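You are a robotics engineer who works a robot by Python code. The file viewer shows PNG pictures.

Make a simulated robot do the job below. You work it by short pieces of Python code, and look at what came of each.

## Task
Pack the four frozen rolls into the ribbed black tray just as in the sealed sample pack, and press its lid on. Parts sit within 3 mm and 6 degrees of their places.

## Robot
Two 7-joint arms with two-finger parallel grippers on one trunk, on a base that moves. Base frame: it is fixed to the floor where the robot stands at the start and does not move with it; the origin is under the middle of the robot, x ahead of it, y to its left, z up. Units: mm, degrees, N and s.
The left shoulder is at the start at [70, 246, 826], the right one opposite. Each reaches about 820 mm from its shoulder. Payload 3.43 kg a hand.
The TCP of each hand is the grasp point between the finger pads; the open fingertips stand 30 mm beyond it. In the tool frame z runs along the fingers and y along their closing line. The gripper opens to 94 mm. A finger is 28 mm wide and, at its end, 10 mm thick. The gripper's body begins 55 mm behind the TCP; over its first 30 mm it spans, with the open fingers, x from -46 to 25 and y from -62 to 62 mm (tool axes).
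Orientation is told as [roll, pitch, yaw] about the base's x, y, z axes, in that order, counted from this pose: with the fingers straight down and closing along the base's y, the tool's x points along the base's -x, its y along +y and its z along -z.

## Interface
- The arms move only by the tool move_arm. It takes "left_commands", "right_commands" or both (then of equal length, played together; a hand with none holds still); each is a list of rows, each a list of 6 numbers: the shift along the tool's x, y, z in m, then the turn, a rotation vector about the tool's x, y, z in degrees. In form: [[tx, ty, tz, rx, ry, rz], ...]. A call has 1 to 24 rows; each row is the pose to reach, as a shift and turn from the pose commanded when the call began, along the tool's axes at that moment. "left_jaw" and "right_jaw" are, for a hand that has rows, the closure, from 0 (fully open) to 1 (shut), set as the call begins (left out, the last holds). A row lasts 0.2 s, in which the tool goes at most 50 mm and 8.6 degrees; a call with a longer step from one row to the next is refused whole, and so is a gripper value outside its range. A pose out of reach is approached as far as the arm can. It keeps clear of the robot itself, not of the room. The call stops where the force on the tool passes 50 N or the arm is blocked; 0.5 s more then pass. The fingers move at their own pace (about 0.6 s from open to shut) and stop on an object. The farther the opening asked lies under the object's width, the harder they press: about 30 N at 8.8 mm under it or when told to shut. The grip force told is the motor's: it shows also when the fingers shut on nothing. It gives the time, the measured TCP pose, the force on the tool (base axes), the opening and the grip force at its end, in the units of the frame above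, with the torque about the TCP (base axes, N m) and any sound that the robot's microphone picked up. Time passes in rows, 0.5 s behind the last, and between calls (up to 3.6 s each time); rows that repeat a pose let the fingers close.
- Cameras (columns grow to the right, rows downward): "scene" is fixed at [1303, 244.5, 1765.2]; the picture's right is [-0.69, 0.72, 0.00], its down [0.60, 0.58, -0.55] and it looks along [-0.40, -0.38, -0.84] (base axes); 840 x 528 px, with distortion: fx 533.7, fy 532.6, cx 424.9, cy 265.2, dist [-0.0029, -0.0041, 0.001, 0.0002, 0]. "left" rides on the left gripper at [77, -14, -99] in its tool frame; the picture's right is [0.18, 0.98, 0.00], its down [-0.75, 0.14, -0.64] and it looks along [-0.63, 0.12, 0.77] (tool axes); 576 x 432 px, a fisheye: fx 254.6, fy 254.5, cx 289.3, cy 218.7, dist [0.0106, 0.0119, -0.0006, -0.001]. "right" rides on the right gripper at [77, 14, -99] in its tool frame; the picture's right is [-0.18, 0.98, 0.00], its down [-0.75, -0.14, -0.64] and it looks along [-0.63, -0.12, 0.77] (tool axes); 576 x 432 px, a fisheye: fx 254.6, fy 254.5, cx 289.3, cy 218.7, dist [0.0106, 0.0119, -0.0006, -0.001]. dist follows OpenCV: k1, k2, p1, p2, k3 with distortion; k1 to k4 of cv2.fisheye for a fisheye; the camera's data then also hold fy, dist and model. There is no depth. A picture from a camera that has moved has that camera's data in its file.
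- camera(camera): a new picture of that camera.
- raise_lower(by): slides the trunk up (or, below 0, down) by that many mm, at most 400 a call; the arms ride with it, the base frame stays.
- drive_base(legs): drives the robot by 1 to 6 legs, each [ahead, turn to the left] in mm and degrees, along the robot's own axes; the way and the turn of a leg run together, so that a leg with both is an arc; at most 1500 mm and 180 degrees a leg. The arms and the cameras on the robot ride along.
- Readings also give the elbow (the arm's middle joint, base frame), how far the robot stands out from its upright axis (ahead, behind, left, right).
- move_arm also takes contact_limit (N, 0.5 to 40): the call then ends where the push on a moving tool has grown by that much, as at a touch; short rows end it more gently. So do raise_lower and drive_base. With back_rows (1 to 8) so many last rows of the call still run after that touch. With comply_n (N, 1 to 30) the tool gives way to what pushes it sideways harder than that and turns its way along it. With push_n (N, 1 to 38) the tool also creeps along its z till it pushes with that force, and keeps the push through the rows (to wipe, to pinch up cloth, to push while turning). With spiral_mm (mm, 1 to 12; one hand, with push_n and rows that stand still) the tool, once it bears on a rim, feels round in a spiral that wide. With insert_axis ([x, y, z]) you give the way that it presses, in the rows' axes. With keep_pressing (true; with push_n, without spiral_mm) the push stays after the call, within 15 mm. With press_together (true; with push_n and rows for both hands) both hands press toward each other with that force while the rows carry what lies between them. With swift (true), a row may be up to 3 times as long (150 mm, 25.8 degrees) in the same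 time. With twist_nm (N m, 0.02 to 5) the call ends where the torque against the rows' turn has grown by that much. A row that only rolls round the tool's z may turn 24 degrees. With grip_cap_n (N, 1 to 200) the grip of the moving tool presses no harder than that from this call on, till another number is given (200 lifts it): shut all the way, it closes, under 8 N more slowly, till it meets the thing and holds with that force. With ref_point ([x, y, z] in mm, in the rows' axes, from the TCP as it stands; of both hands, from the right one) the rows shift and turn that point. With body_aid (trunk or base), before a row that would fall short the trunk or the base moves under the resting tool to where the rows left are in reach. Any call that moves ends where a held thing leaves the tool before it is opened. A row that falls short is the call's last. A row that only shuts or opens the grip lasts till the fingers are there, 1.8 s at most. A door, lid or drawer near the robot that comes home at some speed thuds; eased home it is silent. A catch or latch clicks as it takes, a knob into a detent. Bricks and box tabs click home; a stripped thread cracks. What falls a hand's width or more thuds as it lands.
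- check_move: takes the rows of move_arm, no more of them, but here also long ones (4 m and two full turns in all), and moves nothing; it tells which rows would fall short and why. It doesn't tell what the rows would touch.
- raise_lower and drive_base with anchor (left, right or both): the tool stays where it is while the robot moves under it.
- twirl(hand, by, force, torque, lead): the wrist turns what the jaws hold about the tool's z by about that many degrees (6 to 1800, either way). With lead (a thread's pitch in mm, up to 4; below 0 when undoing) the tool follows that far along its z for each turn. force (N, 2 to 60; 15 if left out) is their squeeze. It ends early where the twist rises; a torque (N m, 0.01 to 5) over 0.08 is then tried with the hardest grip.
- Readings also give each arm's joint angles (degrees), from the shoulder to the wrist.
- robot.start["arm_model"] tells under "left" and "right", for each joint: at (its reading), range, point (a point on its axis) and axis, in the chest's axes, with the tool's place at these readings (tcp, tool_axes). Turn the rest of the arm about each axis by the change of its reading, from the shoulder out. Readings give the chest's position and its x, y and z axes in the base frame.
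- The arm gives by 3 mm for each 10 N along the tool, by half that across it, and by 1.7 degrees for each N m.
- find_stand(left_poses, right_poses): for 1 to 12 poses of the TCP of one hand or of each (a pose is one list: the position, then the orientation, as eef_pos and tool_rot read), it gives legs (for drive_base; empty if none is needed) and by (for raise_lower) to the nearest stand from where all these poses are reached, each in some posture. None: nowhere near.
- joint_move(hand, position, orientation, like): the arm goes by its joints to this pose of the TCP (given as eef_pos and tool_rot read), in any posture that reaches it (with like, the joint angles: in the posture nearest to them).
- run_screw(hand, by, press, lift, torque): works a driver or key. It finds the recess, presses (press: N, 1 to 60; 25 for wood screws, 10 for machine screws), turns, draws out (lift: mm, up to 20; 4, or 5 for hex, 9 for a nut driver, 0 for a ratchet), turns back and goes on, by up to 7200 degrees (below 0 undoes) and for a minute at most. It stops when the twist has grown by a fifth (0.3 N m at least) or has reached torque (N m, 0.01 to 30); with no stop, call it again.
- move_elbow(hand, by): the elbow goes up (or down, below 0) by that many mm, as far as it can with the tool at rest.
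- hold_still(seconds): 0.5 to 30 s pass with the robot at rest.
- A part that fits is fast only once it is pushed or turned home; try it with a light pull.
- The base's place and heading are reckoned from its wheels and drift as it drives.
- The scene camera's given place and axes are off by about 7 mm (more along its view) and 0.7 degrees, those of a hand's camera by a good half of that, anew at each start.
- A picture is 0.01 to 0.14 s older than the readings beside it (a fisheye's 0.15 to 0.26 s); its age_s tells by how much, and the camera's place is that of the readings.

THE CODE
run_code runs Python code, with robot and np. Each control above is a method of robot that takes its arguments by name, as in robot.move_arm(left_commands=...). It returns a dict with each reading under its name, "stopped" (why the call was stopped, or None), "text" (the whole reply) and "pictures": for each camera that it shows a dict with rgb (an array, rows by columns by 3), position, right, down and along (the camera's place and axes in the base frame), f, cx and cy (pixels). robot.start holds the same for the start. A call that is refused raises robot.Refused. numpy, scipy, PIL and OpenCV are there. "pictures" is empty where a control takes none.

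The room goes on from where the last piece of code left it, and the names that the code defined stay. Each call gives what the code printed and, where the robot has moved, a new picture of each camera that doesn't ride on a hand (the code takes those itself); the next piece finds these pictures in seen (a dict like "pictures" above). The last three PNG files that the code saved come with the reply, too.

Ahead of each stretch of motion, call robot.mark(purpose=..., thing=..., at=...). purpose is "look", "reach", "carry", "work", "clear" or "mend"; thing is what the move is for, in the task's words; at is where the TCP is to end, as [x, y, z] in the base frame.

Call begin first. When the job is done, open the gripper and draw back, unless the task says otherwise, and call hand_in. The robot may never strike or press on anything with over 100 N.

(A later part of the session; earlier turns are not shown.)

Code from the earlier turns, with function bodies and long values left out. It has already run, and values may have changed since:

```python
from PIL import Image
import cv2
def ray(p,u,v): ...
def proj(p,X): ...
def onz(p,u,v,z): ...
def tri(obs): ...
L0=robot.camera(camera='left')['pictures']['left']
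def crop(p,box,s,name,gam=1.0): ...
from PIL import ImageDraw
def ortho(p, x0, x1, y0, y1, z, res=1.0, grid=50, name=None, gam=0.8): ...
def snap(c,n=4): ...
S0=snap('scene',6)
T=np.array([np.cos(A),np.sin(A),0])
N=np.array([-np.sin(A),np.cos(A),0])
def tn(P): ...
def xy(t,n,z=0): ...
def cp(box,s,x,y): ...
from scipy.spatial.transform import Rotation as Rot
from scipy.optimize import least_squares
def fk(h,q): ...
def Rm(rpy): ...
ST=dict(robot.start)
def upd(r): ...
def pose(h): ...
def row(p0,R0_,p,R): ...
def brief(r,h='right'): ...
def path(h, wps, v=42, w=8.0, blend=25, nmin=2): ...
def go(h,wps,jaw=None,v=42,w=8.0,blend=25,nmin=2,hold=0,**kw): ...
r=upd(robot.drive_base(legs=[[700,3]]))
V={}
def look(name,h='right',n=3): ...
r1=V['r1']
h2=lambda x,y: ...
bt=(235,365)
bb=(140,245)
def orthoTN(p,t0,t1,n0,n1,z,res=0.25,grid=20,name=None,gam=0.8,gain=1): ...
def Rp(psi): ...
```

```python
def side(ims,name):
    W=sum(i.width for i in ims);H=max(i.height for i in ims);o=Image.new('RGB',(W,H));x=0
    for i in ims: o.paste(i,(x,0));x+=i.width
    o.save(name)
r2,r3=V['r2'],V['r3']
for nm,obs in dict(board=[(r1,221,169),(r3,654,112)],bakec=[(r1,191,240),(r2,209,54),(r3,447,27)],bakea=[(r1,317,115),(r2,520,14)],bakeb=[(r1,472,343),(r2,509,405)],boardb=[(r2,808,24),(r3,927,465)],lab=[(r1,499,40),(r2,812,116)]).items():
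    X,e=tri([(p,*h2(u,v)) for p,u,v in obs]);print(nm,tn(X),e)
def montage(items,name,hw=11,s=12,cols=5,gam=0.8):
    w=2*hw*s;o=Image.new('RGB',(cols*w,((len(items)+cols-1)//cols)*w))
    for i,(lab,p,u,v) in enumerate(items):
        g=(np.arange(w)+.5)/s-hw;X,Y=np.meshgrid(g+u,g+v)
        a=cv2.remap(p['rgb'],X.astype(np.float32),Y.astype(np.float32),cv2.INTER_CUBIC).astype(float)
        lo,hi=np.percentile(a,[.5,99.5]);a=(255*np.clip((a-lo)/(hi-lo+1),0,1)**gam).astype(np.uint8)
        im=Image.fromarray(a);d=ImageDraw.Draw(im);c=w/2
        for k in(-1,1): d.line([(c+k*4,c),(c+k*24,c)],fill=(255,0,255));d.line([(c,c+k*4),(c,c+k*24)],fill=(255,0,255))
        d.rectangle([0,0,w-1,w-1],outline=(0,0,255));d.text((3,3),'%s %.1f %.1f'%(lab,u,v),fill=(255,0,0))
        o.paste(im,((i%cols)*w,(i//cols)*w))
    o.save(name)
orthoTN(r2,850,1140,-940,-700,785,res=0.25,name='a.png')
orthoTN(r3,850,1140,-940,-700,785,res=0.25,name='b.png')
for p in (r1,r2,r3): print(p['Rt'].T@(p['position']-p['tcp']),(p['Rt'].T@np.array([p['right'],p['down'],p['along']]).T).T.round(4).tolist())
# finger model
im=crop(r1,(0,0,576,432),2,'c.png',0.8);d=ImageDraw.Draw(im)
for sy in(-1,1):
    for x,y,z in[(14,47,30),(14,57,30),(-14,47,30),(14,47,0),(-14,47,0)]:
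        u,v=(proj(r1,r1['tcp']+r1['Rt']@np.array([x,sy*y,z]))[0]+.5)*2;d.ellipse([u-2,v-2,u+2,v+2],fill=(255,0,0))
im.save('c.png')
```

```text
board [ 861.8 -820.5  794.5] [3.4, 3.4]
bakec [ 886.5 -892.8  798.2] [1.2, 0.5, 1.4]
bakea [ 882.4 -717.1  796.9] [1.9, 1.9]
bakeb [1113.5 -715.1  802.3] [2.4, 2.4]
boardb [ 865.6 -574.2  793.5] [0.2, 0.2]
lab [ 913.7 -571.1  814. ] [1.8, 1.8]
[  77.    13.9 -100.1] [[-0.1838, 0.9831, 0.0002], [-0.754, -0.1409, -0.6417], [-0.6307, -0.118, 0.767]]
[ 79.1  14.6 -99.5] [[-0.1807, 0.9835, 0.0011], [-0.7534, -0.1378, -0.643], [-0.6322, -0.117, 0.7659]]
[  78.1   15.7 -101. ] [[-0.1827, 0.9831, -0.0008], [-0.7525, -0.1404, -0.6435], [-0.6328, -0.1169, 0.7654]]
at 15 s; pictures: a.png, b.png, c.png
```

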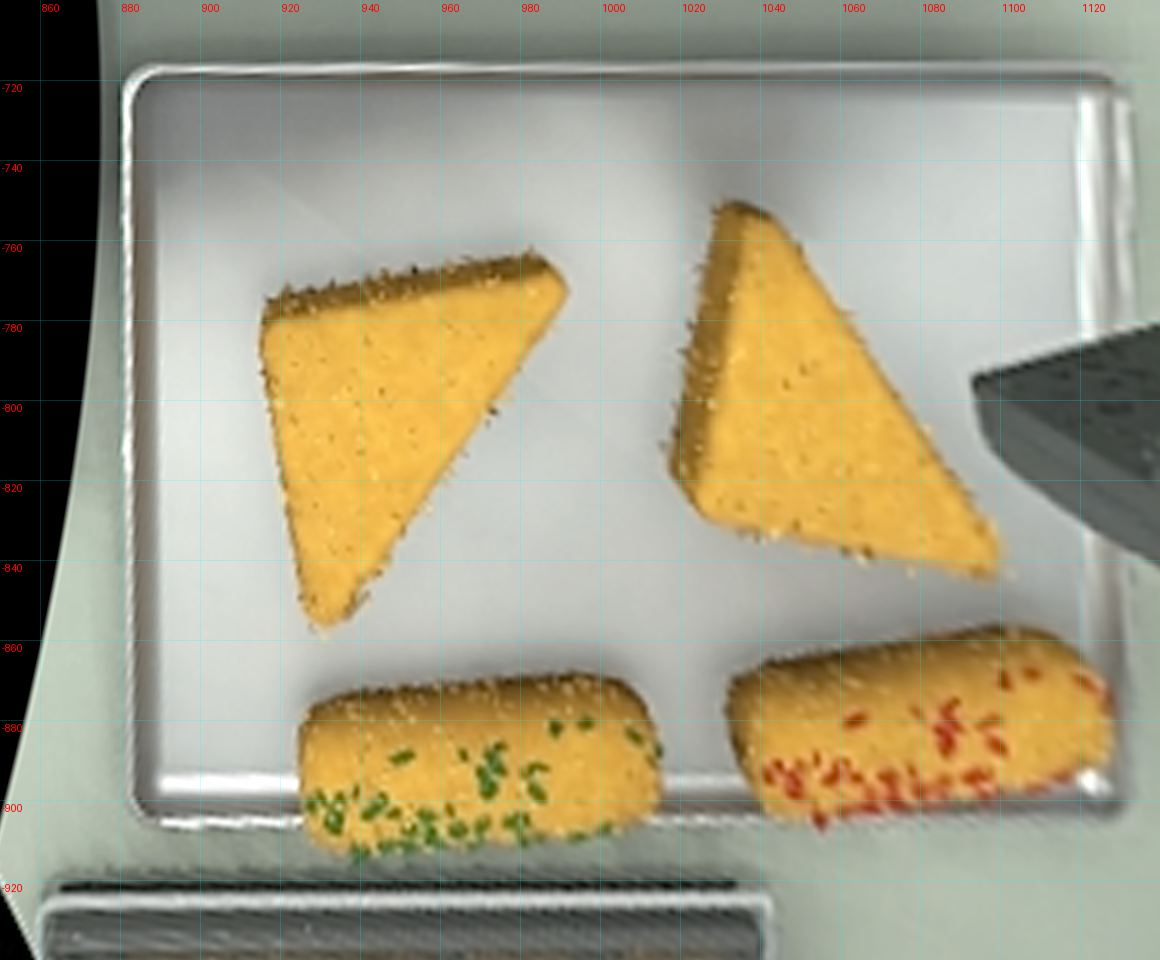

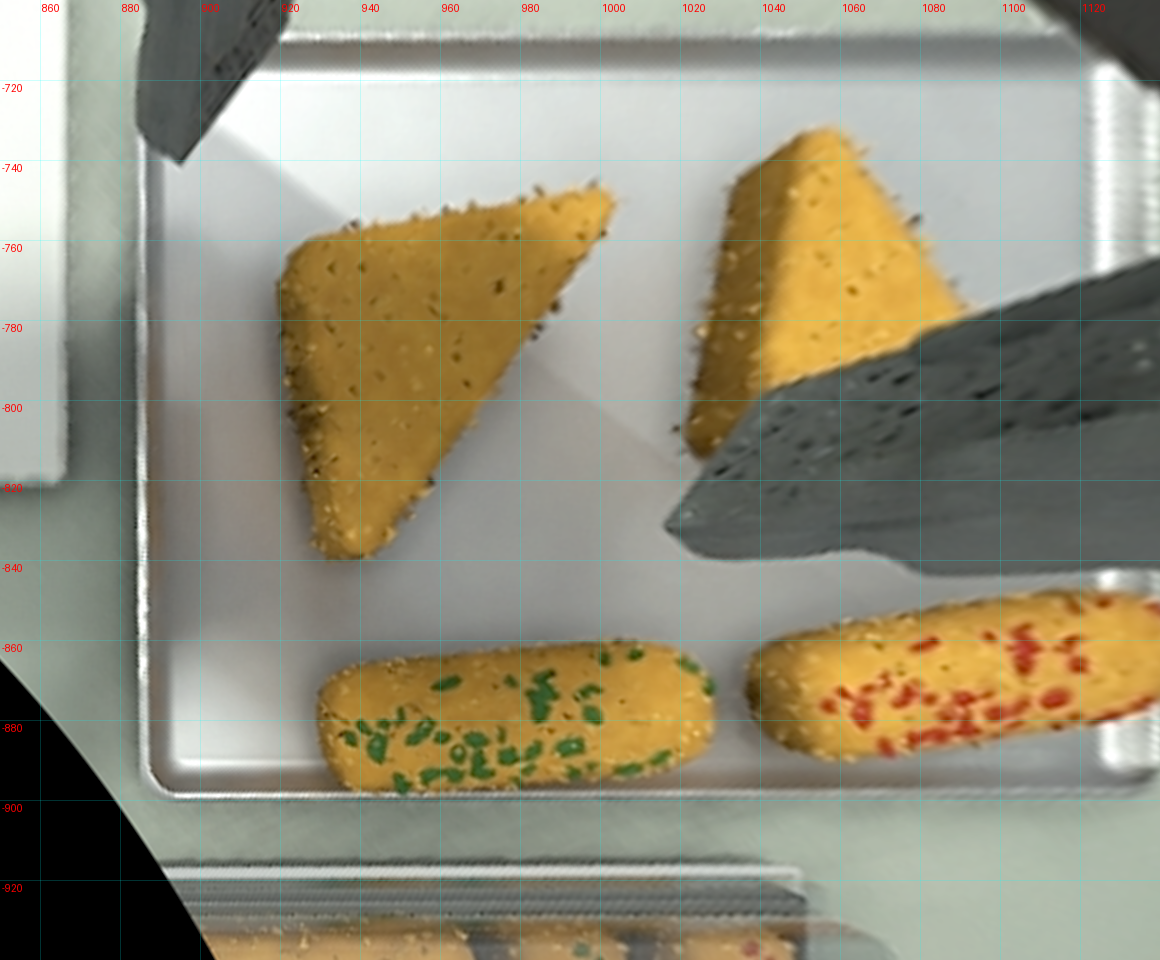

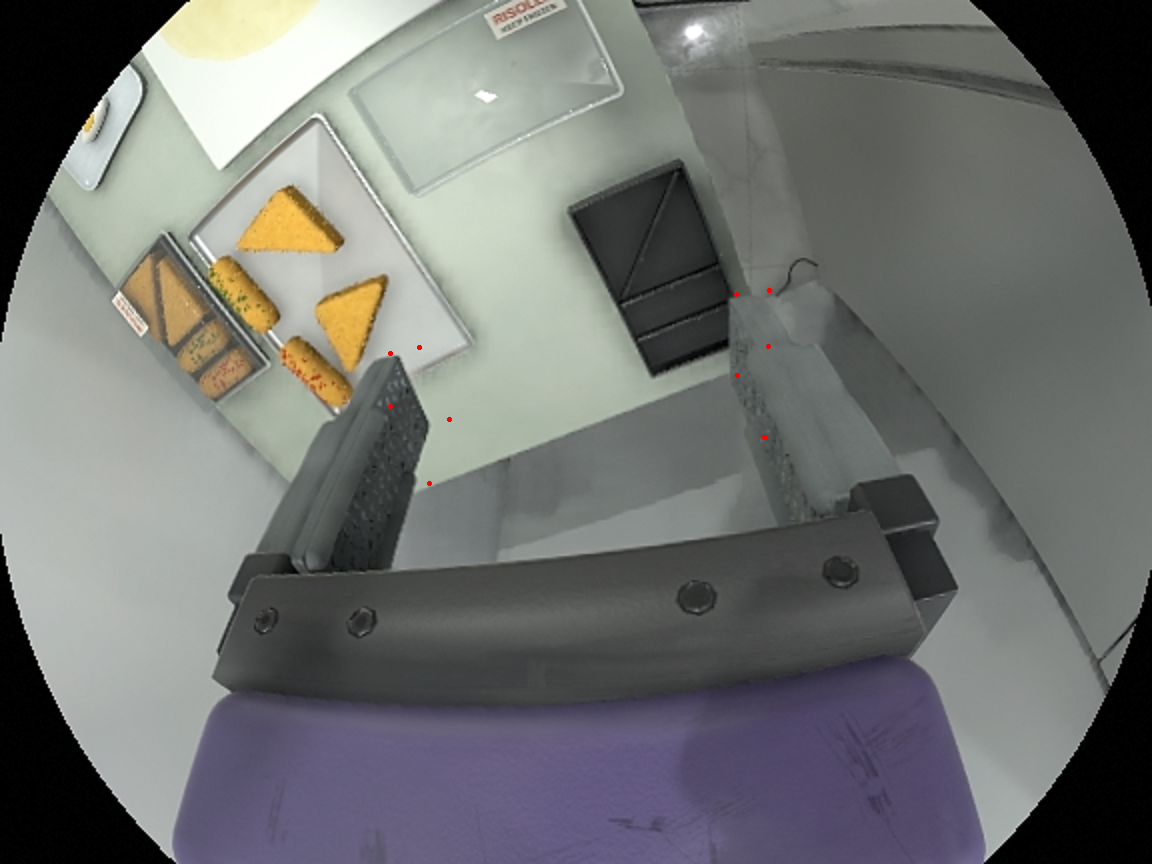

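```python
for i in range(3):
    q=robot.camera(camera='right')['pictures']['right'];print(q['position'],q['along'].round(4).tolist())
print(r3['position'])
V['S']=S0;l1=V['l1']
it=[('board',r1,110,84),('board',r3,326.5,55.5),('board',S0,254,260),('board',l1,103,262),('boardb',r2,403.5,11.5),('boardb',r3,463,232),('boardb',S0,349,301.5),('boardb',l1,133,203),
('lab1',r1,249,19.5),('lab1',r2,405.5,57.5),('lab1',S0,336.5,316.8),('lab2',r1,242,5.5),('lab2',r2,409,39.5),('lab2',S0,341.5,308.5),('lab3',r1,283,3),('lab3',r2,446,71),('lab3',S0,358,326.5),('lab4',r2,450.5,53),('lab4',S0,362.7,318),('ribX',r1,310.5,150)]
montage(it,'a.png')
it=[('tr00',r1,283,104.5),('tr00',r2,357,160.5),('tr00',S0,294.2,372.5),('tr01',r1,339.5,79),('tr01',r2,421,168),('tr01',S0,335.4,392.5),('tr01',l1,241,238),('tr10',r1,325.5,188),('tr10',r2,336,258),('tr10',S0,242.8,452.8),('tr11',S0,288,477.3),('tab',r2,100,246),('tab',r3,28,215),('tab',S0,49,374),('tab2',l1,320,272),('tab2',S0,287,502)]
montage(it,'b.png',gam=0.6)
it=[('fL',r1,198.5,178),('fL2',r1,213.5,213),('fR',r2,364.5,148.5),('fR2',r3,365,187),('s1',r3,132,309.5),('s2',r3,180.5,310.5),('s3',r3,348,298),('s4',r3,419.5,285),
('fL',L0,208.5,156),('fL2',L0,207,196),('fR',L0,364.5,183),('fR2',L0,349.5,215.5),('s1',L0,159,273.5),('s2',L0,218,284.5),('s3',L0,362.5,299.5),('s4',L0,409,302)]
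montage(it,'c.png',hw=16,s=9,cols=4)
```

```text
[1100.1 -520.6  980.6] [0.3117, 0.5651, -0.7639]
[1100.1 -520.6  980.6] [0.3117, 0.5651, -0.7639]
[1100.1 -520.6  980.6] [0.3117, 0.5651, -0.7639]
[1100.1 -520.6  980.6]
at 15 s; pictures: a.png, b.png, c.png
```

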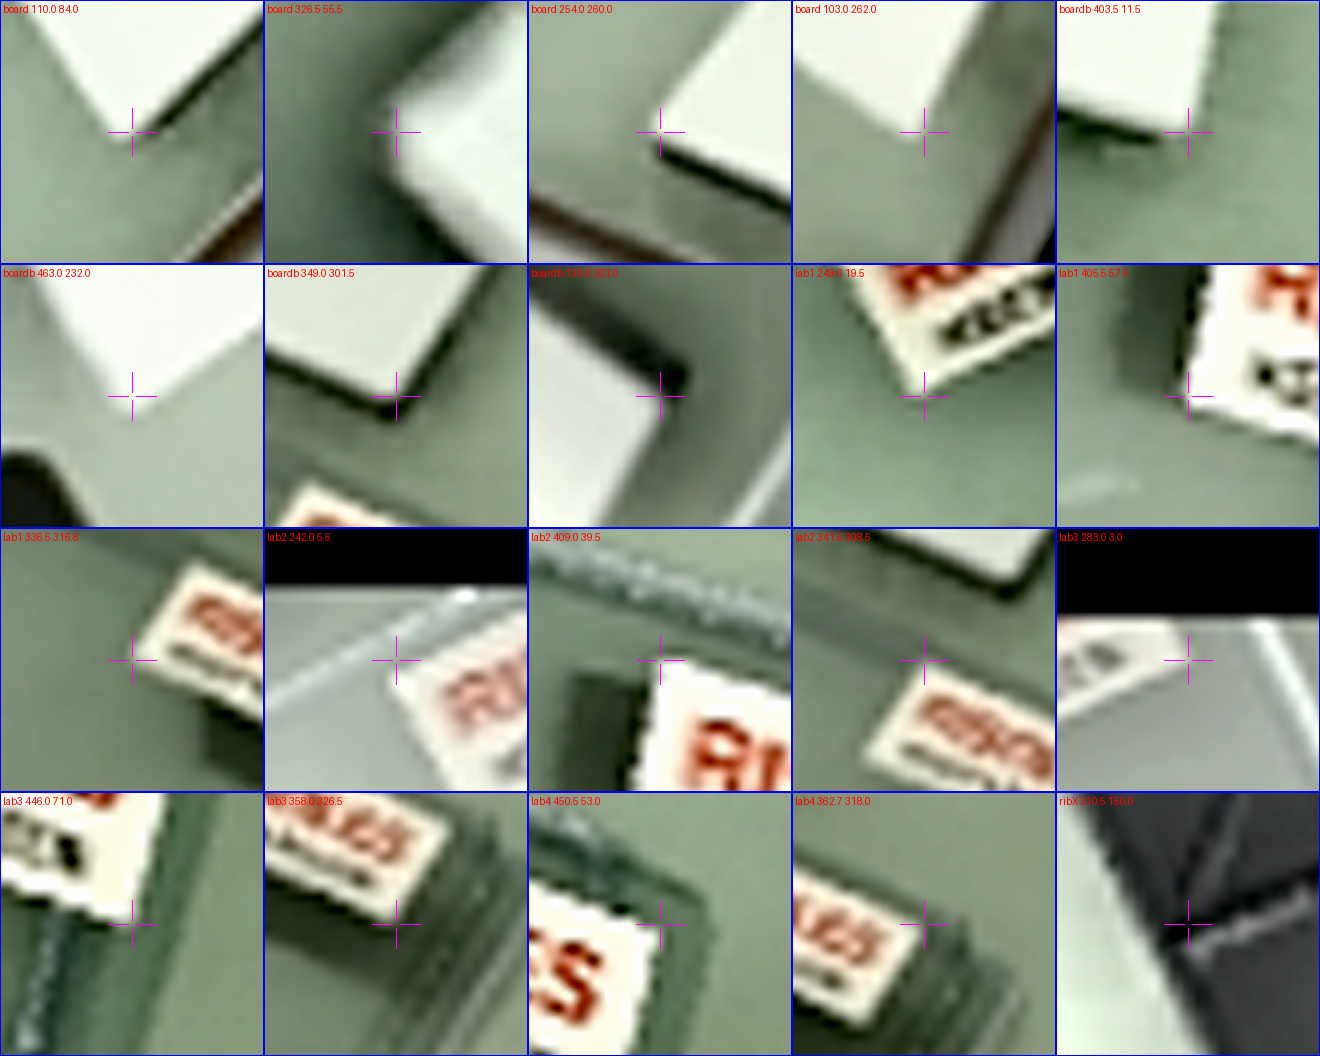

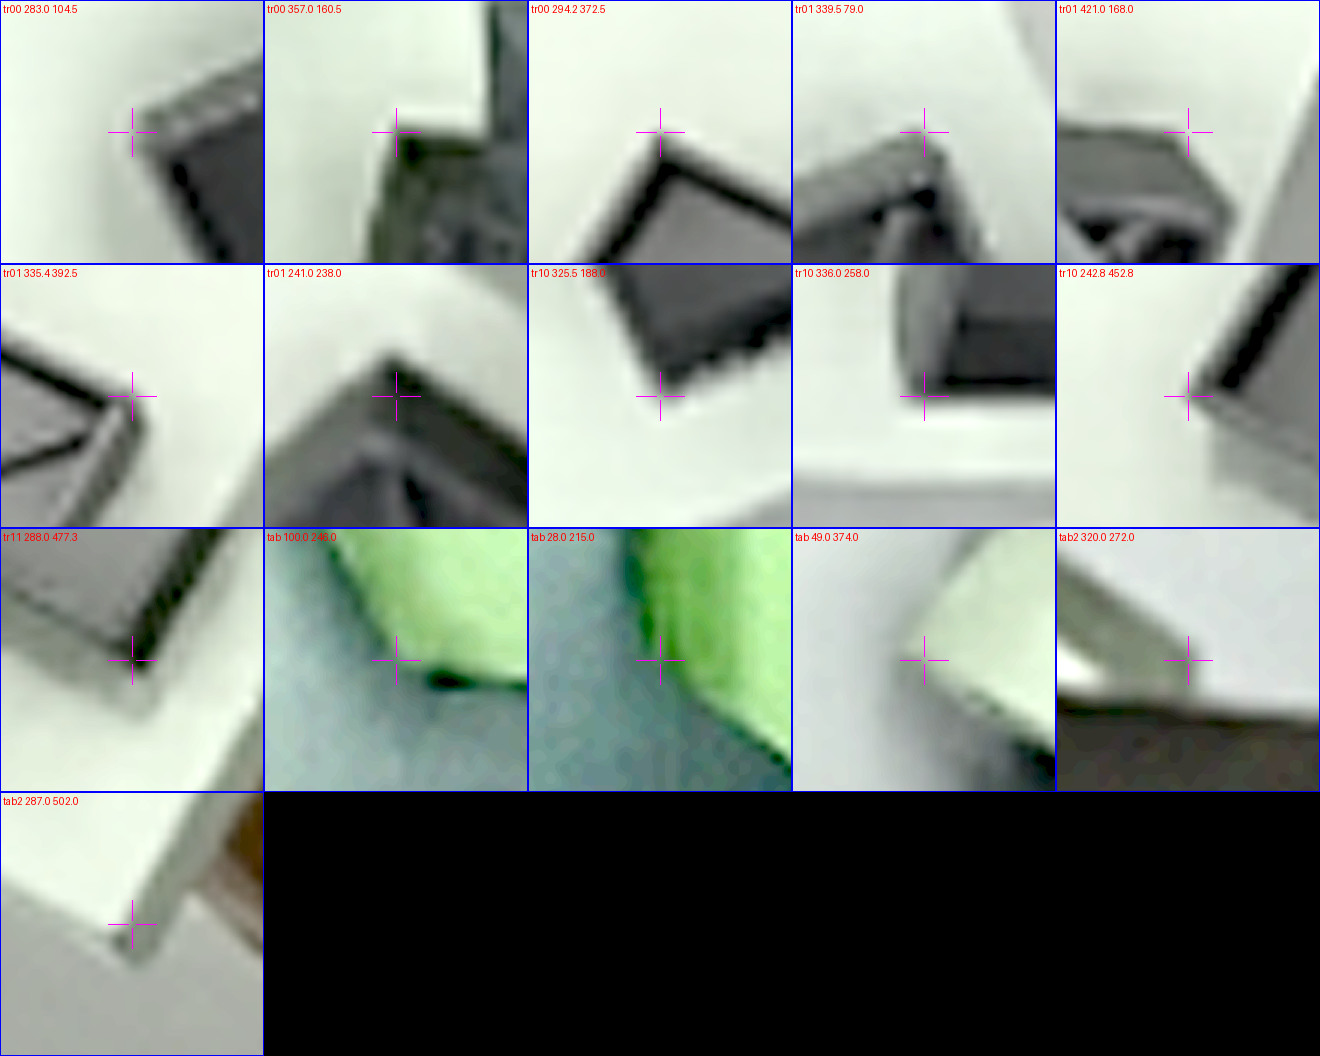

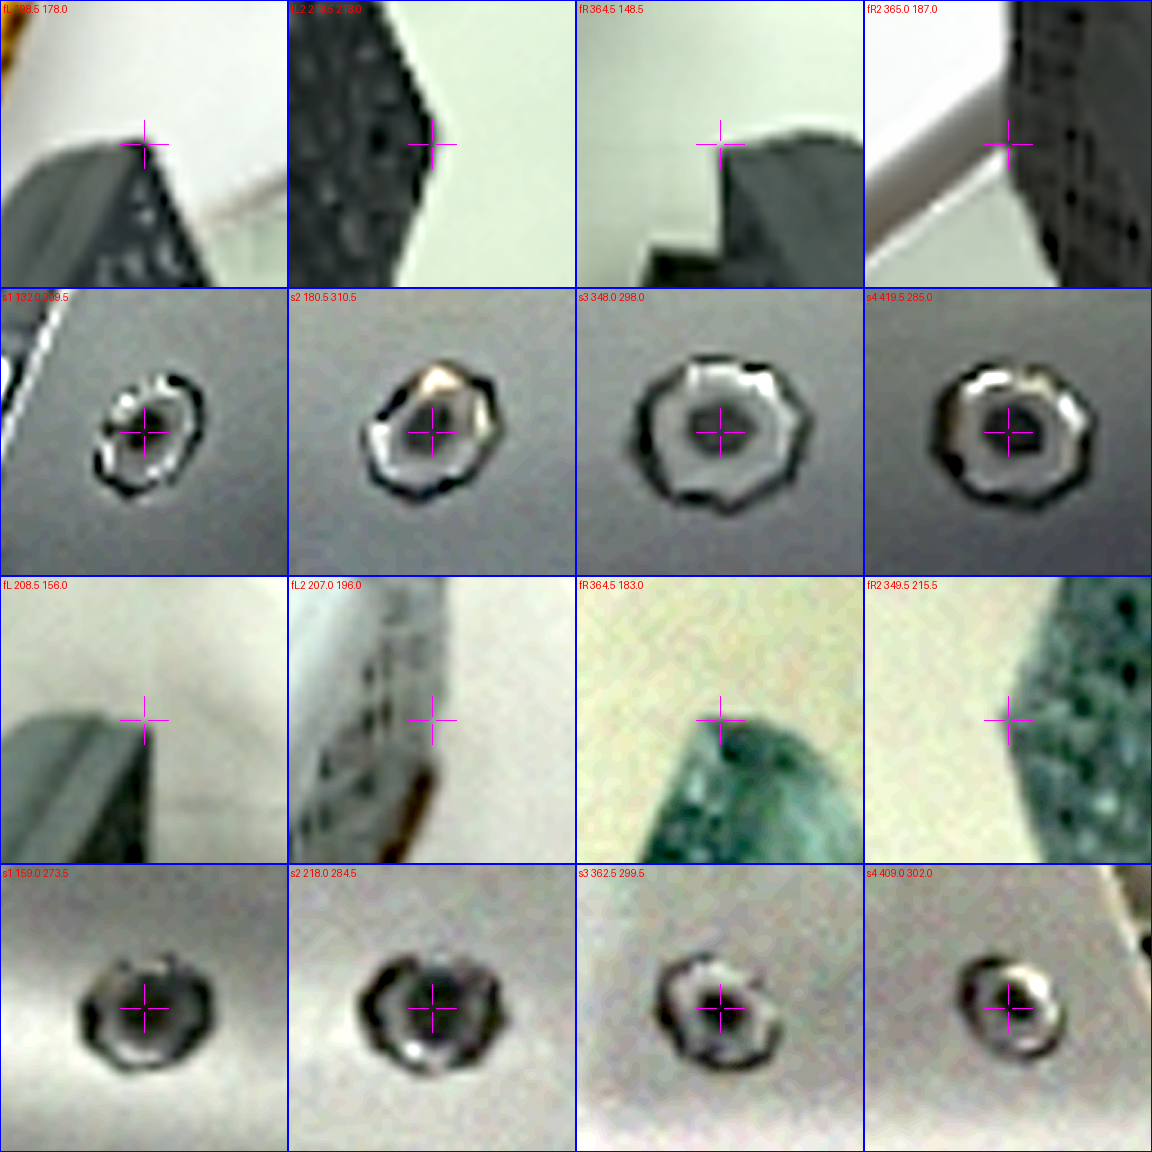

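```python
def nom(h):
    s=1 if h=='right' else -1;a=np.radians(10.55)*s;b=np.radians(40)
    r=np.array([-np.sin(a),np.cos(a),0]);al=np.array([-np.sin(b)*np.cos(a),-np.sin(b)*np.sin(a),np.cos(b)])
    return np.array([77.4,14.4*s,-99.4]),np.array([r,np.cross(al,r),al]).T
def Rc(p):
    U,_,Vt=np.linalg.svd(np.array([p['right'],p['down'],p['along']]).T);return U@Vt
def rv(d): return Rot.from_rotvec(np.radians(d)).as_matrix()
def toolpose(p):
    if '_tp' in p: return p['_tp']
    c,C=nom(p['hand']);Rt=Rc(p)@C.T;t=p['position']-Rt@c
    d=Rot.from_matrix(Rt.T@p['Rt']).as_rotvec();wt=p.get('wt',0.4)
    p['_tp']=(t*(1-wt)+p['tcp']*wt,Rt@Rot.from_rotvec(d*wt).as_matrix());return p['_tp']
def setcam(p,pos,R):
    q=dict(p);q['position']=pos;q['right'],q['down'],q['along']=R.T;return q
OBS=[]
def ob(n,v,u,w,s=0.5): OBS.append((n,v,u,w,s))
def obo(n,v,x,y,t0=850,n1=-700,z=785,res=.25,s=0.5,src=None):
    u,w=proj((src or V)[v],xy(t0+x*res,n1-y*res,z))[0];ob(n,v,u,w,s)
for n,a,b in [('g1',(402,757),(446,683)),('g2',(556,728),(605,657)),('g3',(586,723),(636,655)),('g4',(633,736),(687,664)),('g5',(519,824),(570,746)),('g6',(538,792),(594,714)),('g7',(333,824),(376,745)),('d1',(855,720),(925,645)),('d2',(1031,672),(1104,602)),('d3',(978,776),(1055,698)),('d4',(997,745),(1078,664))]:
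    obo(n,'r2',*a);obo(n,'r3',*b)
ob('board','r1',109,85);ob('board','r3',326,57.5,1);ob('board','S',253,259.8);ob('board','l1',102,263)
ob('boardb','r2',404.2,11.8);ob('boardb','r3',462.8,233.7);ob('boardb','S',348.8,301.8);ob('boardb','l1',133.7,203)
ob('lab1','r1',248.3,19.8);ob('lab1','r2',405,58);ob('lab1','S',336.4,316.8);ob('lab2','r1',241.3,7);ob('lab2','r2',409,39);ob('lab2','S',341.3,308.6)
ob('lab3','r1',283,3);ob('lab3','r2',445.8,71);ob('lab3','S',357.9,326.6);ob('lab4','r2',450.7,53.3);ob('lab4','S',362.7,318)
ob('tr10','r1',325.8,188.5);ob('tr10','r2',334.2,258.5);ob('tr10','S',242.5,452.8)
ob('tr00b','r1',282.8,104.2);ob('tr00b','r2',356.8,160);ob('tr01b','r1',339.6,78.6);ob('tr01b','r2',420,168.4);ob('tr01b','l1',240.7,234.3);ob('tr01b','S',336.9,395,.8)
ob('tr01','r2',425,174.6,.8);ob('tr01','S',335.2,392.3,.8);ob('tr01','l1',239.6,241,.8)
ob('tab','r2',100,247,1);ob('tab','r3',28,217,1.5);ob('tab','S',47,373.5,1)
# tool features: (hand, kind, side, gap, u, v, sigma)
TOB=[('right','f1',-1,94.1,198.7,177.5,.6),('right','f2',-1,94.1,214.2,212,1.2),('right','f1',1,94.1,364.3,148.5,.6),('right','f2',1,94.1,364.8,189,1.5),
('right','sa',-1,0,132.4,309.8,.5),('right','sb',-1,0,180.5,310.5,.5),('right','sb',1,0,348,298,.5),('right','sa',1,0,420,285.4,.5),
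('left','f1',-1,94.1,209.4,156.3,.6),('left','f1',1,94.1,362.3,182.6,.8),('left','f2',1,94.1,349,215.5,1.2),
('left','sa',-1,0,159.2,274,.5),('left','sb',-1,0,218,285,.5),('left','sb',1,0,362.3,300,.5),('left','sa',1,0,409.2,302,.5)]
EXTRA=[]
C={};PT={};CAL={}
from scipy.sparse import lil_matrix
def BA(usetool=True,verbose=True):
    vs=[v for v in V if v!='S'];ns=sorted({o[0] for o in OBS if sum(q[0]==o[0] for q in OBS)>1})
    obs=[o for o in OBS if o[0] in ns]
    X0=np.array([PT[n] if n in PT else tri([(V[o[1]],o[2],o[3]) for o in obs if o[0]==n])[0] for n in ns])
    tp0=np.array([14,30,-14,30,25,42,-55,22.])
    byv={v:(np.array([ns.index(o[0]) for o in obs if o[1]==v],int),np.array([o[2:] for o in obs if o[1]==v]).reshape(-1,3)) for v in V}
    k0=26+6*len(vs)
    def unpack(x):
        he={}
        for i,h in enumerate(['right','left']):
            c,Cn=nom(h);he[h]=(c+Cn@x[6*i:6*i+3],Cn@rv(x[6*i+3:6*i+6]))
        cams={'S':setcam(S0,S0['position']+x[12:15],Rc(S0)@rv(x[15:18]))}
        for j,v in enumerate(vs):
            t,R=toolpose(V[v]);d=x[26+6*j:32+6*j];t=t+d[:3];R=R@rv(d[3:]);c,Cn=he[V[v]['hand']]
            cams[v]=setcam(V[v],t+R@c,R@Cn);cams[v]['tcp']=t;cams[v]['Rt']=R
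        return he,cams,tp0+x[18:26],X0+x[k0:].reshape(-1,3)
    def res(x):
        he,cams,tp,X=unpack(x)
        r=[x[:12]/np.tile([2.5,2.5,4,.35,.35,.35],2),x[12:18]/[8,8,8,.6,.6,.6],x[18:26]/[1.5,.7,1.5,.7,30,30,30,30],x[26:k0]/np.tile([.45,.45,.45,.09,.09,.09],len(vs)),[(tp[0]+tp[2])/.5]]
        for v,(i,o) in byv.items():
            if len(i): r.append(((proj(cams[v],X[i])-o[:,:2])/o[:,2:]).ravel())
        if usetool:
          for h,k,s,g,u,w,sg in TOB:
            P={'f1':[tp[0],s*g/2,tp[1]],'f2':[tp[2],s*g/2,tp[3]],'sa':[tp[4],s*tp[5],tp[6]],'sb':[tp[4],s*tp[7],tp[6]]}[k]
            r.append((proj(setcam(r1,*he[h]),P)[0]-[u,w])/sg)
        for f in EXTRA: r.append(np.atleast_1d(f(dict(zip(ns,X)))))
        return np.concatenate(r)
    s=least_squares(res,np.zeros(k0+3*len(ns)),loss='soft_l1',f_scale=2.5,max_nfev=25)
    he,cams,tp,X=unpack(s.x);sd=np.sqrt(np.diag(np.linalg.inv(s.jac.T@s.jac)))
    C.update(cams);PT.update(zip(ns,X));CAL.update(he)
    print('cost',round(s.cost,1),'n',len(s.fun)-len(s.x));print('he right',s.x[:6].round(2).tolist(),'sd',sd[:6].round(2).tolist());print('left',s.x[6:12].round(2).tolist(),'scene',s.x[12:18].round(2).tolist(),'tool',tp)
    for v,(i,o) in byv.items():
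        if len(i):
            e=proj(cams[v],X[i])-o[:,:2]
            print(v,'rms',np.sqrt((e**2).mean()).round(2),[(ns[a],b) for a,b in zip(i,e) if np.abs(b).max()>1.3], s.x[26+6*vs.index(v):32+6*vs.index(v)].round(2).tolist() if v!='S' else '')
    if verbose:
        for j,n in enumerate(ns): print(n,tn(X[j]),sd[k0+3*j:k0+3*j+3])
    return s
s=BA(False,False);s=BA(True);print(s.fun[-28:])
```

```text
cost 14.6 n 47
he right [2.36, -1.61, 3.01, -0.27, 0.26, 0.31] sd [1.45, 1.96, 2.57, 0.26, 0.22, 0.22]
left [0.23, 0.14, -3.68, 0.15, 0.1, -0.08] scene [-4.69, -0.45, 6.47, 0.39, -0.06, -0.23] tool [ 14.  30. -14.  30.  25.  42. -55.  22.]
r1 rms 0.26 [] [0.42, -0.03, -0.06, 0.02, -0.08, 0.0]
l1 rms 0.25 [] [-0.02, 0.02, 0.04, 0.0, 0.01, -0.01]
r2 rms 0.21 [] [-0.66, 0.01, -0.09, -0.06, 0.04, -0.06]
r3 rms 0.37 [] [0.21, 0.01, 0.09, 0.02, 0.01, 0.06]
S rms 0.21 [] 
cost 20.8 n 77
he right [3.05, -2.38, 6.3, -0.1, 0.24, 0.21] sd [0.44, 0.61, 0.74, 0.18, 0.16, 0.1]
left [2.89, -2.23, -6.03, 0.38, 0.17, -0.38] scene [-2.58, 1.66, 5.51, 0.45, -0.02, -0.3] tool [ 13.4  29.8 -13.4  30.   23.9  38.7 -62.7  21.2]
r1 rms 0.26 [] [0.33, 0.24, -0.04, -0.03, -0.07, 0.01]
l1 rms 0.2 [] [0.01, -0.09, 0.01, 0.0, 0.0, -0.01]
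r2 rms 0.24 [] [-0.9, -0.06, -0.22, -0.07, 0.05, -0.03]
r3 rms 0.39 [] [0.41, -0.08, 0.22, 0.04, 0.01, 0.05]
S rms 0.24 [] 
board [ 865.9 -816.2  790.3] [0.8 0.9 1.7]
boardb [ 867.6 -568.5  788.8] [1.  0.7 1.2]
d1 [1050.7 -855.1  806.6] [1.3 0.7 1.6]
d2 [1091.9 -846.   804.1] [1.5 0.8 1.7]
d3 [1077.2 -866.4  807.7] [1.5 0.8 1.7]
d4 [1081.1 -859.1  808.5] [1.5 0.8 1.6]
g1 [ 948.9 -863.2  806.4] [0.9 0.7 1.7]
g2 [ 983.9 -857.8  804.8] [1.  0.7 1.6]
g3 [ 991.  -857.4  804. ] [1.  0.7 1.6]
g4 [1001.1 -859.3  805.3] [1.1 0.7 1.6]
g5 [ 974.4 -876.4  808.2] [1.1 0.7 1.7]
g6 [ 979.  -869.5  808.6] [1.1 0.7 1.7]
g7 [ 933.  -876.   809.1] [0.9 0.8 1.8]
lab1 [ 918.  -567.5  809.6] [0.9 0.7 1.7]
lab2 [ 897.7 -567.3  810. ] [1.  0.7 1.7]
lab3 [ 918.7 -517.3  809.5] [1.  0.8 1.6]
lab4 [ 898.4 -517.   810.3] [1.1 1.  1.7]
tab [ 1258.2 -1030.    779.8] [3.  2.3 2.8]
tr00b [1052.9 -585.7  781.9] [1.1 1.  2.5]
tr01 [1053.8 -491.1  796.2] [1.2 1.1 1.7]
tr01b [1053.2 -490.6  779.7] [1.1 0.9 1.5]
tr10 [1220.9 -584.1  795.3] [1.4 1.1 1.9]
[ 0.3  0.4 -0.4  0.6  0.1  0.3  0.1  0.5 -0.1  0.5 -0.2 -0.2 -0.  -0.8
  0.   0.1  0.3 -0.5 -0.2 -0.5  0.1  0.3 -0.1 -0.2 -0.   0.4  0.1 -0.3]
at 15 s; pictures: none, as the robot has not moved
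```

```python
from scipy.spatial import ConvexHull
from scipy import ndimage as ndi
def satmask(p,up=4,thr=0.42,op=2.2):
    a=cv2.resize(p['rgb'],None,fx=up,fy=up,interpolation=cv2.INTER_CUBIC).astype(float)
    s=(a.max(2)-a.min(2))/(a.max(2)+8);m=(s>thr).astype(np.uint8)
    m=ndi.binary_fill_holes(m).astype(np.uint8);k=int(op*up)*2+1
    return cv2.morphologyEx(m,cv2.MORPH_OPEN,cv2.getStructuringElement(cv2.MORPH_ELLIPSE,(k,k)))
def contour(p,X,up=4,**kw):
    m=satmask(p,up,**kw);lab,_=ndi.label(m);u,v=((proj(p,X)[0]+.5)*up).astype(int)
    c=max(cv2.findContours((lab==lab[v,u]).astype(np.uint8),cv2.RETR_EXTERNAL,cv2.CHAIN_APPROX_NONE)[0],key=len)[:,0]
    return (c[::6]+.5)/up-.5
def rot2(a): a=np.radians(a);return np.array([[np.cos(a),-np.sin(a)],[np.sin(a),np.cos(a)]])
def W(q): return q[:,:1]*T+q[:,1:2]*N+q[:,2:3]*np.array([0,0,1.])
def tri_local(L1,L2,r,h,ch):
    # origin: centroid of the corner circle centres; +x toward the right-angle apex
    e1=np.array([-1,1])/2**.5;e2=np.array([-1,-1])/2**.5;cs=np.array([[0,0],L1*e1,L2*e2]);cs=cs-cs.mean(0)
    an=np.radians(np.arange(0,360,15));ci=np.c_[np.cos(an),np.sin(an)];o=[]
    for z,rr in[(0,r-ch),(.3*ch,r-.3*ch),(ch,r),(h-ch,r),(h-.3*ch,r-.3*ch),(h,r-ch)]:
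        for c in cs: o.append(np.c_[c+rr*ci,np.full(len(an),z)])
    return np.vstack(o)
def roll_local(L,r,e,r2):
    an=np.radians(np.arange(0,360,12));o=[]
    for a in np.radians([0,22,45,68,90]):
        x=L/2-e+e*np.sin(a);rr=r2+(r-r2)*np.cos(a)
        for s in(-1,1): o.append(np.c_[np.full(len(an),s*x),rr*np.cos(an),r+rr*np.sin(an)])
    return np.vstack(o)
def place(q,t,n,a,z): return W(np.c_[q[:,:2]@rot2(a).T+[t,n],q[:,2]+z])
def silres(p,P,dirs):
    d=P-p['position'];c=d.mean(0);c/=np.linalg.norm(c);a=np.cross(c,[0.3,0.9,0.1]);a/=np.linalg.norm(a);b=np.cross(c,a)
    f=lambda d:np.c_[d@a,d@b]/(d@c)[:,None]*p['f']
    E=ConvexHull(f(d)).equations;return (f(dirs)@E[:,:2].T+E[:,2]).max(1)
def dirs_of(p,c): return np.array([ray(p,u,v)[1] for u,v in c])
init=dict(t1=(945,-790,143),t2=(1043,-797,213),g=(965,-868,3),r=(1063,-860,8))
use=dict(t1=['r1','r2','r3','S'],t2=['r1','r2','S'],g=['r1','r2','r3','S'],r=['r2','r3','S'])
CT={(k,v):contour(C[v],xy(*init[k][:2],797)) for k in init for v in use[k]}
def fitall():
    D={kv:dirs_of(C[kv[1]],c) for kv,c in CT.items()}
    def f(x):
        tl=tri_local(*x[12:17]);rl=roll_local(*x[17:21]);r=[]
        for i,k in enumerate(init):
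            P=place(tl if k[0]=='t' else rl,*x[3*i:3*i+3],x[21])
            for v in use[k]: r.append(silres(C[v],P,D[k,v])-x[22])
        return np.concatenate(r+[[x[22]*10]])
    s=least_squares(f,np.r_[np.ravel(list(init.values())),62,62,5,20,2,80,14,8,7,782,0],loss='soft_l1',f_scale=.5,diff_step=None,max_nfev=40)
    print(s.x[:12].reshape(4,3),'tri',s.x[12:17],'roll',s.x[17:21],'z,bias',s.x[21:],np.std(s.fun));return s.x
FX=fitall()
side([orthoTN(C[v],900,1000,-850,-740,802,res=0.2,grid=10) for v in['r2','r3']],'a.png')
side([orthoTN(C[v],1040,1240,-600,-480,796,res=0.3,grid=10,gam=.5) for v in['r1','S']],'b.png')
side([orthoTN(C[v],850,1050,-1030,-890,803,res=0.3,grid=10,gam=.7) for v in['r3','S']],'c.png')
```

```text
[[ 944.9 -788.   144.6]
 [1044.1 -791.9  213.7]
 [ 967.2 -872.2    4.7]
 [1069.9 -862.6    9.1]] tri [60.2 59.7  5.4 30.5  7.2] roll [81.4 15.4 15.   8.7] z,bias [780.   -0.3] 0.41591764037211765
at 15 s; pictures: a.png, b.png, c.png
```

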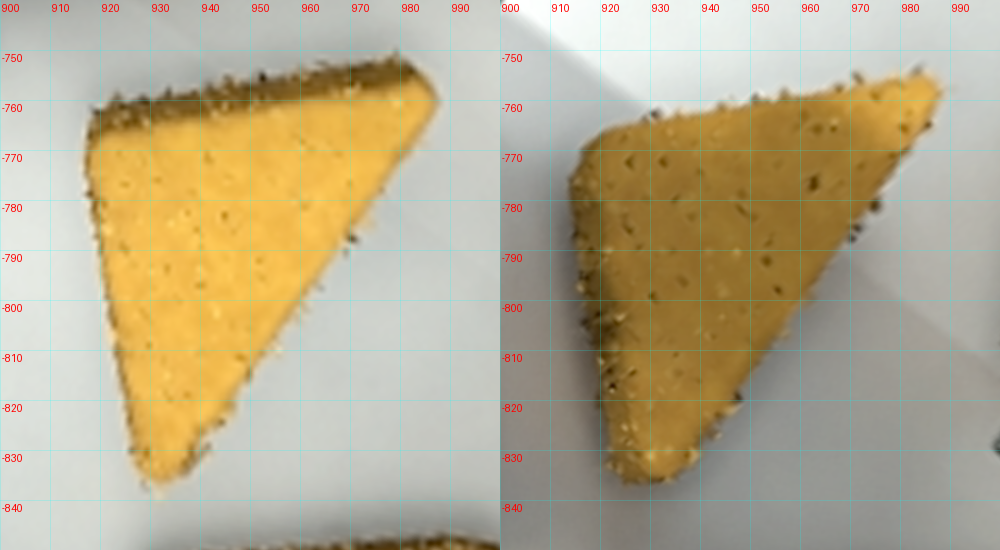

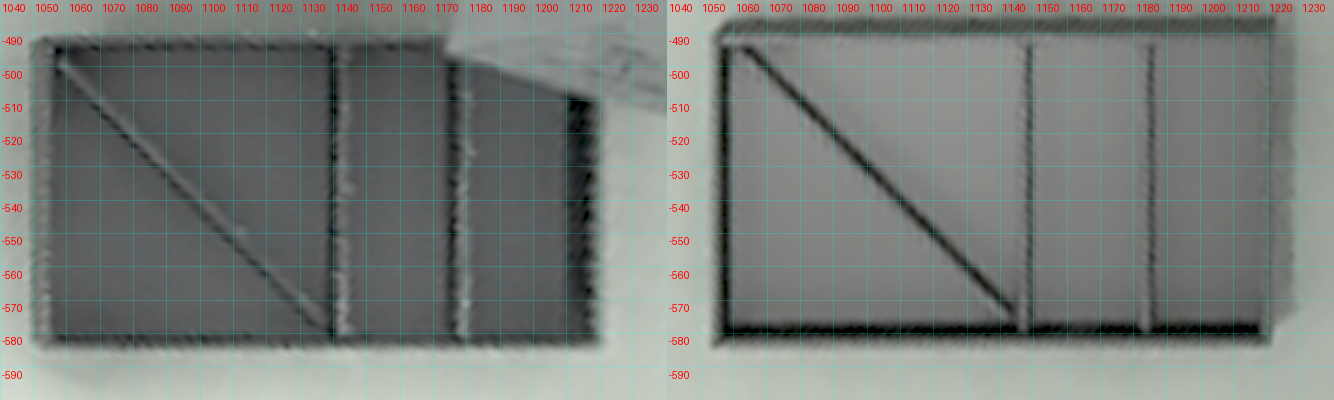

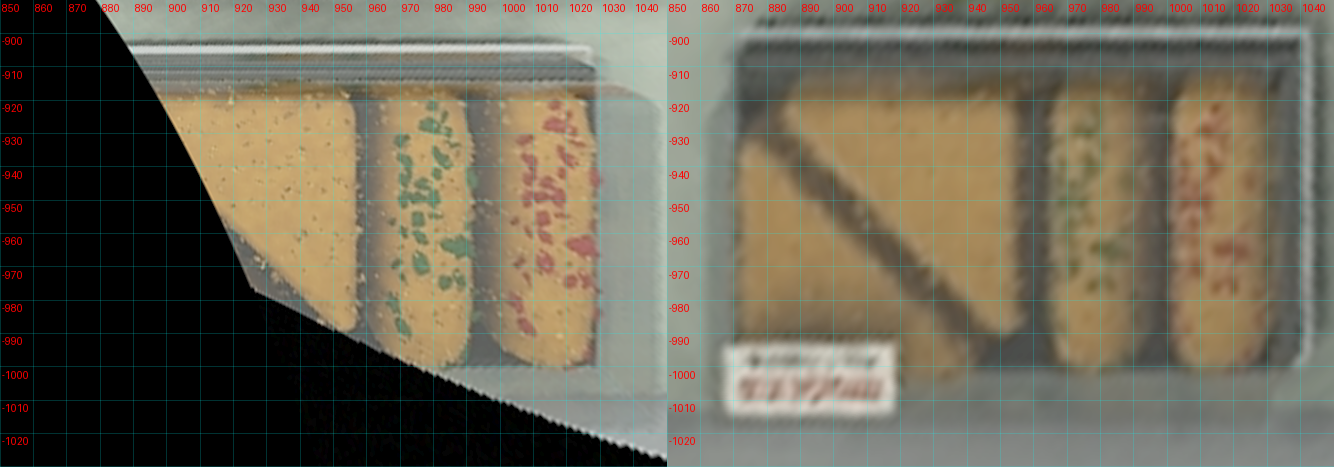

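```python
def roll_local(L,a,b,e,k,pw):
    an=np.radians(np.arange(0,360,10)+5);cy=np.sign(np.cos(an))*np.abs(np.cos(an))**(2/pw);cz=np.sign(np.sin(an))*np.abs(np.sin(an))**(2/pw);o=[]
    for q in np.radians([0,22,45,68,90]):
        x=L/2-e+e*np.sin(q);f=k+(1-k)*np.cos(q)
        for s in(-1,1): o.append(np.c_[np.full(len(an),s*x),a*f*cy,b+b*f*cz])
    return np.vstack(o)
def fitgrp(ks,fn,sh0,lo,hi):
    D={kv:dirs_of(C[kv[1]],c) for kv,c in CT.items() if kv[0] in ks};m=3*len(ks)
    def f(x):
        q=fn(*x[m:-1]);r=[]
        for i,k in enumerate(ks):
            P=place(q,*x[3*i:3*i+3],x[-1])
            for (kk,v),d in D.items():
                if kk==k: r.append(silres(C[v],P,d))
        return np.concatenate(r)
    s=least_squares(f,np.r_[np.ravel([init[k] for k in ks]),sh0,782],bounds=(np.r_[[-1e4]*m,lo,770],np.r_[[1e4]*m,hi,790]),loss='soft_l1',f_scale=.5,max_nfev=60)
    print(s.x[:m].reshape(-1,3),'shape',s.x[m:-1].round(2).tolist(),'z0',s.x[-1],np.std(s.fun));return s.x
xt=fitgrp(['t1','t2'],tri_local,[60,60,5,22,3],[50,50,4,15,1],[70,70,9,30,4.5])
xr=fitgrp(['g','r'],roll_local,[81,15,14,10,.5,2.2],[70,10,10,3,0,1.9],[90,20,20,20,.9,5])
side([orthoTN(C[v],900,1000,-850,-740,805,res=0.15,grid=10,gam=g,gain=k) for v,g,k in[('r2',1.6,1),('r3',1.3,1.5)]],'a.png')
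crop(r3,(110,50,240,250),6,'b.png')
orthoTN(C['r2'],870,1010,-700,-490,810,res=0.2,grid=10,name='c.png',gam=1.5)
```

```text
[[ 944.9 -788.   144.7]
 [1044.2 -791.9  213.8]] shape [60.81, 60.38, 4.84, 21.84, 2.45] z0 784.4638784789131 0.4255683241353438
[[ 967.2 -872.2    4.7]
 [1069.8 -862.6    9. ]] shape [80.54, 15.04, 13.86, 16.73, 0.63, 2.22] z0 781.6295326212149 0.3904623558814696
at 15 s; pictures: a.png, b.png, c.png
```

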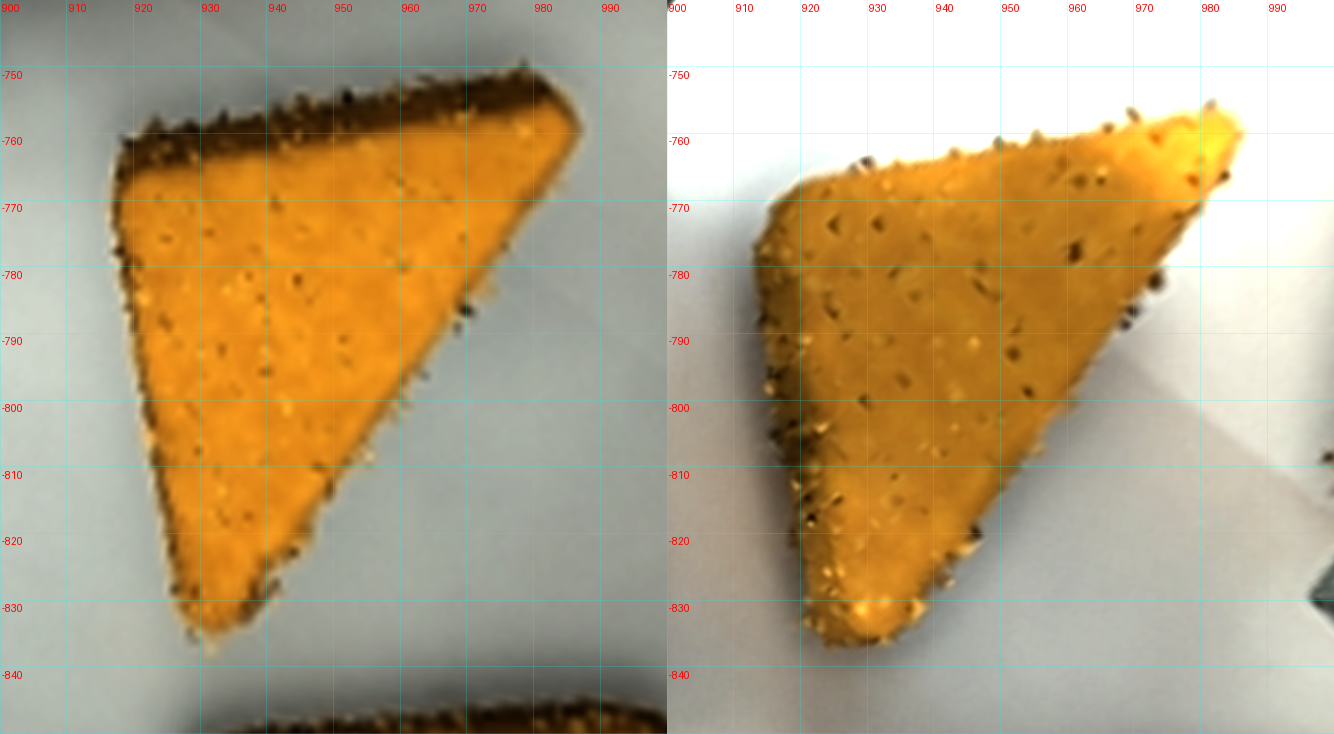

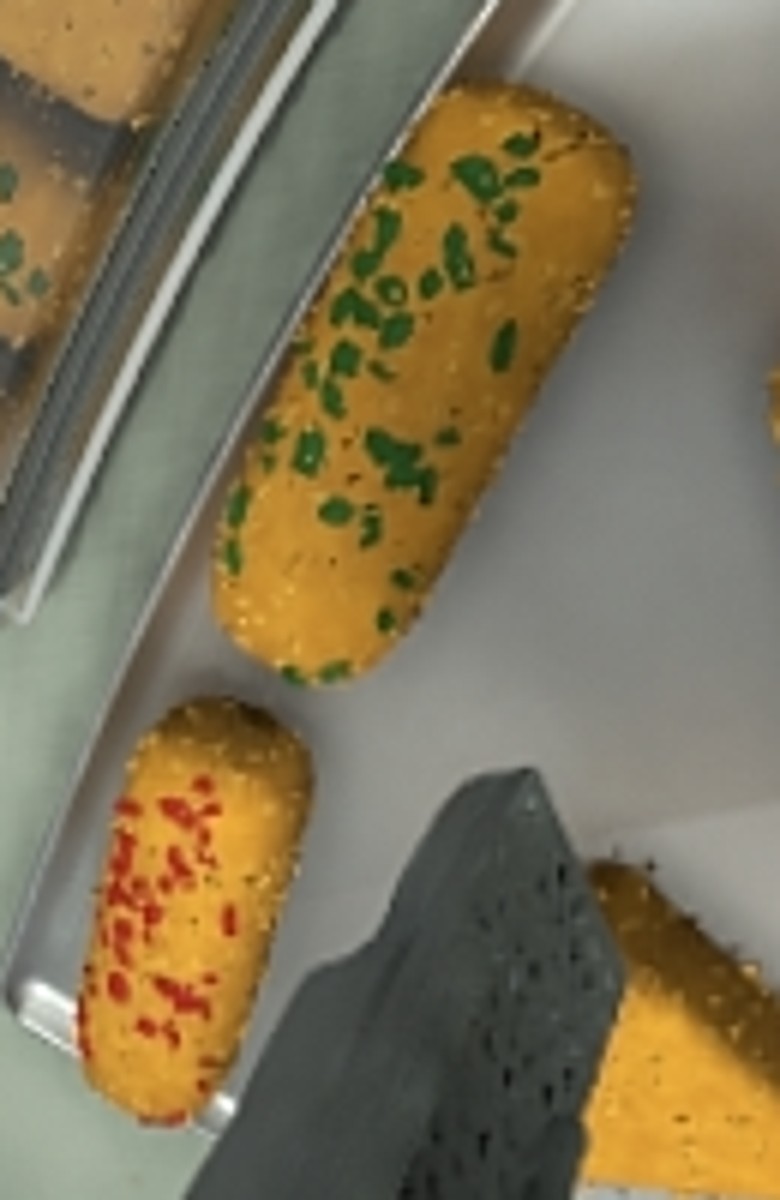

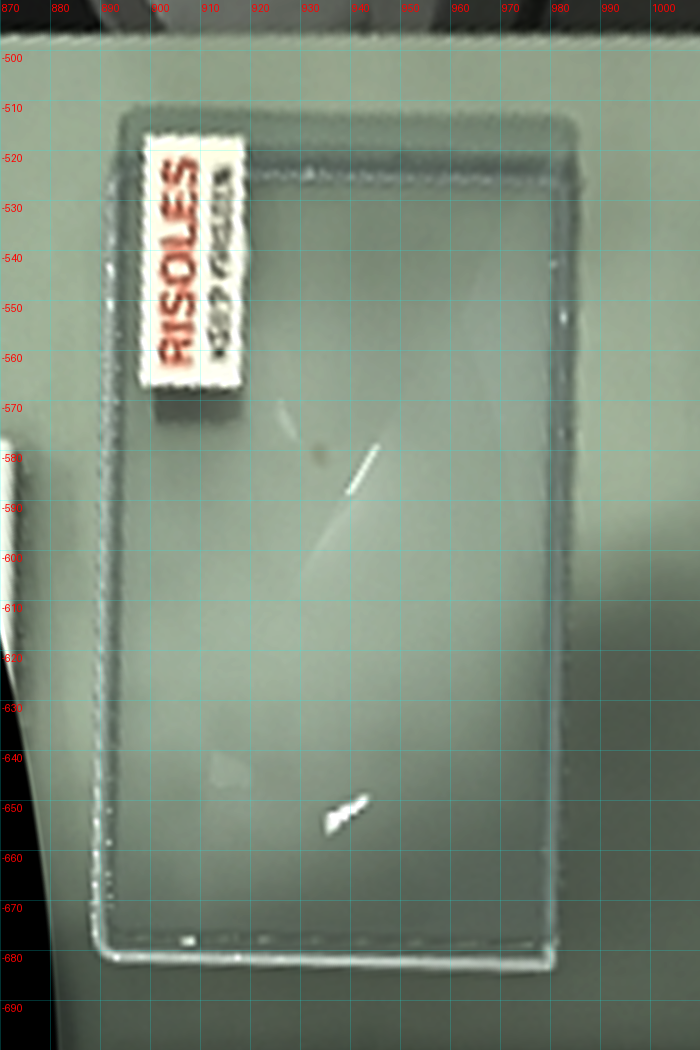

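```python
def overlay(im,p,t0,n1,z,res,polys,col=(255,0,255)):
    d=ImageDraw.Draw(im)
    for P in polys:
        P=np.array(P);o=p['position'];Q=o+(P-o)*((z-o[2])/(P[:,2:3]-o[2]));q=np.c_[(Q@T-t0)/res,(n1-Q@N)/res]
        if len(q)>4: q=q[ConvexHull(q).vertices]
        d.line([tuple(a) for a in np.r_[q,q[:1]]],fill=col)
    return im
TL=tri_local(60.6,60.6,4.85,23,2.5);RL=roll_local(80.5,15.04,13.86,16.7,.63,2.22)
def rect(l,w,z): return np.array([[-l/2,-w/2,z],[l/2,-w/2,z],[l/2,w/2,z],[-l/2,w/2,z]])
def pack(t,n,a,sq=-37.5,d=15.6,g=26.5,r=63,z=782):
    f=lambda x,y:np.array([t,n])+rot2(a)@[x,y]
    return [place(TL,*f(sq+d,d),a+45,z+1),place(TL,*f(sq-d,-d),a+225,z+1),place(RL,*f(g,0),a+90,z),place(RL,*f(r,0),a+90,z)]
for v,nm in[('r3','a'),('r2','b'),('S','c')]:
    im=orthoTN(C[v],850,1060,-1030,-885,805,res=0.17,grid=10,gam=.8)
    overlay(im,C[v],850,-885,805,.17,pack(953,-958.5,0));overlay(im,C[v],850,-885,805,.17,[place(rect(168,93.5,z),953,-958.5,0,0) for z in(780,796)],(0,255,0));im.save(nm+'.png')
```

```text
at 15 s; pictures: a.png, b.png, c.png
```

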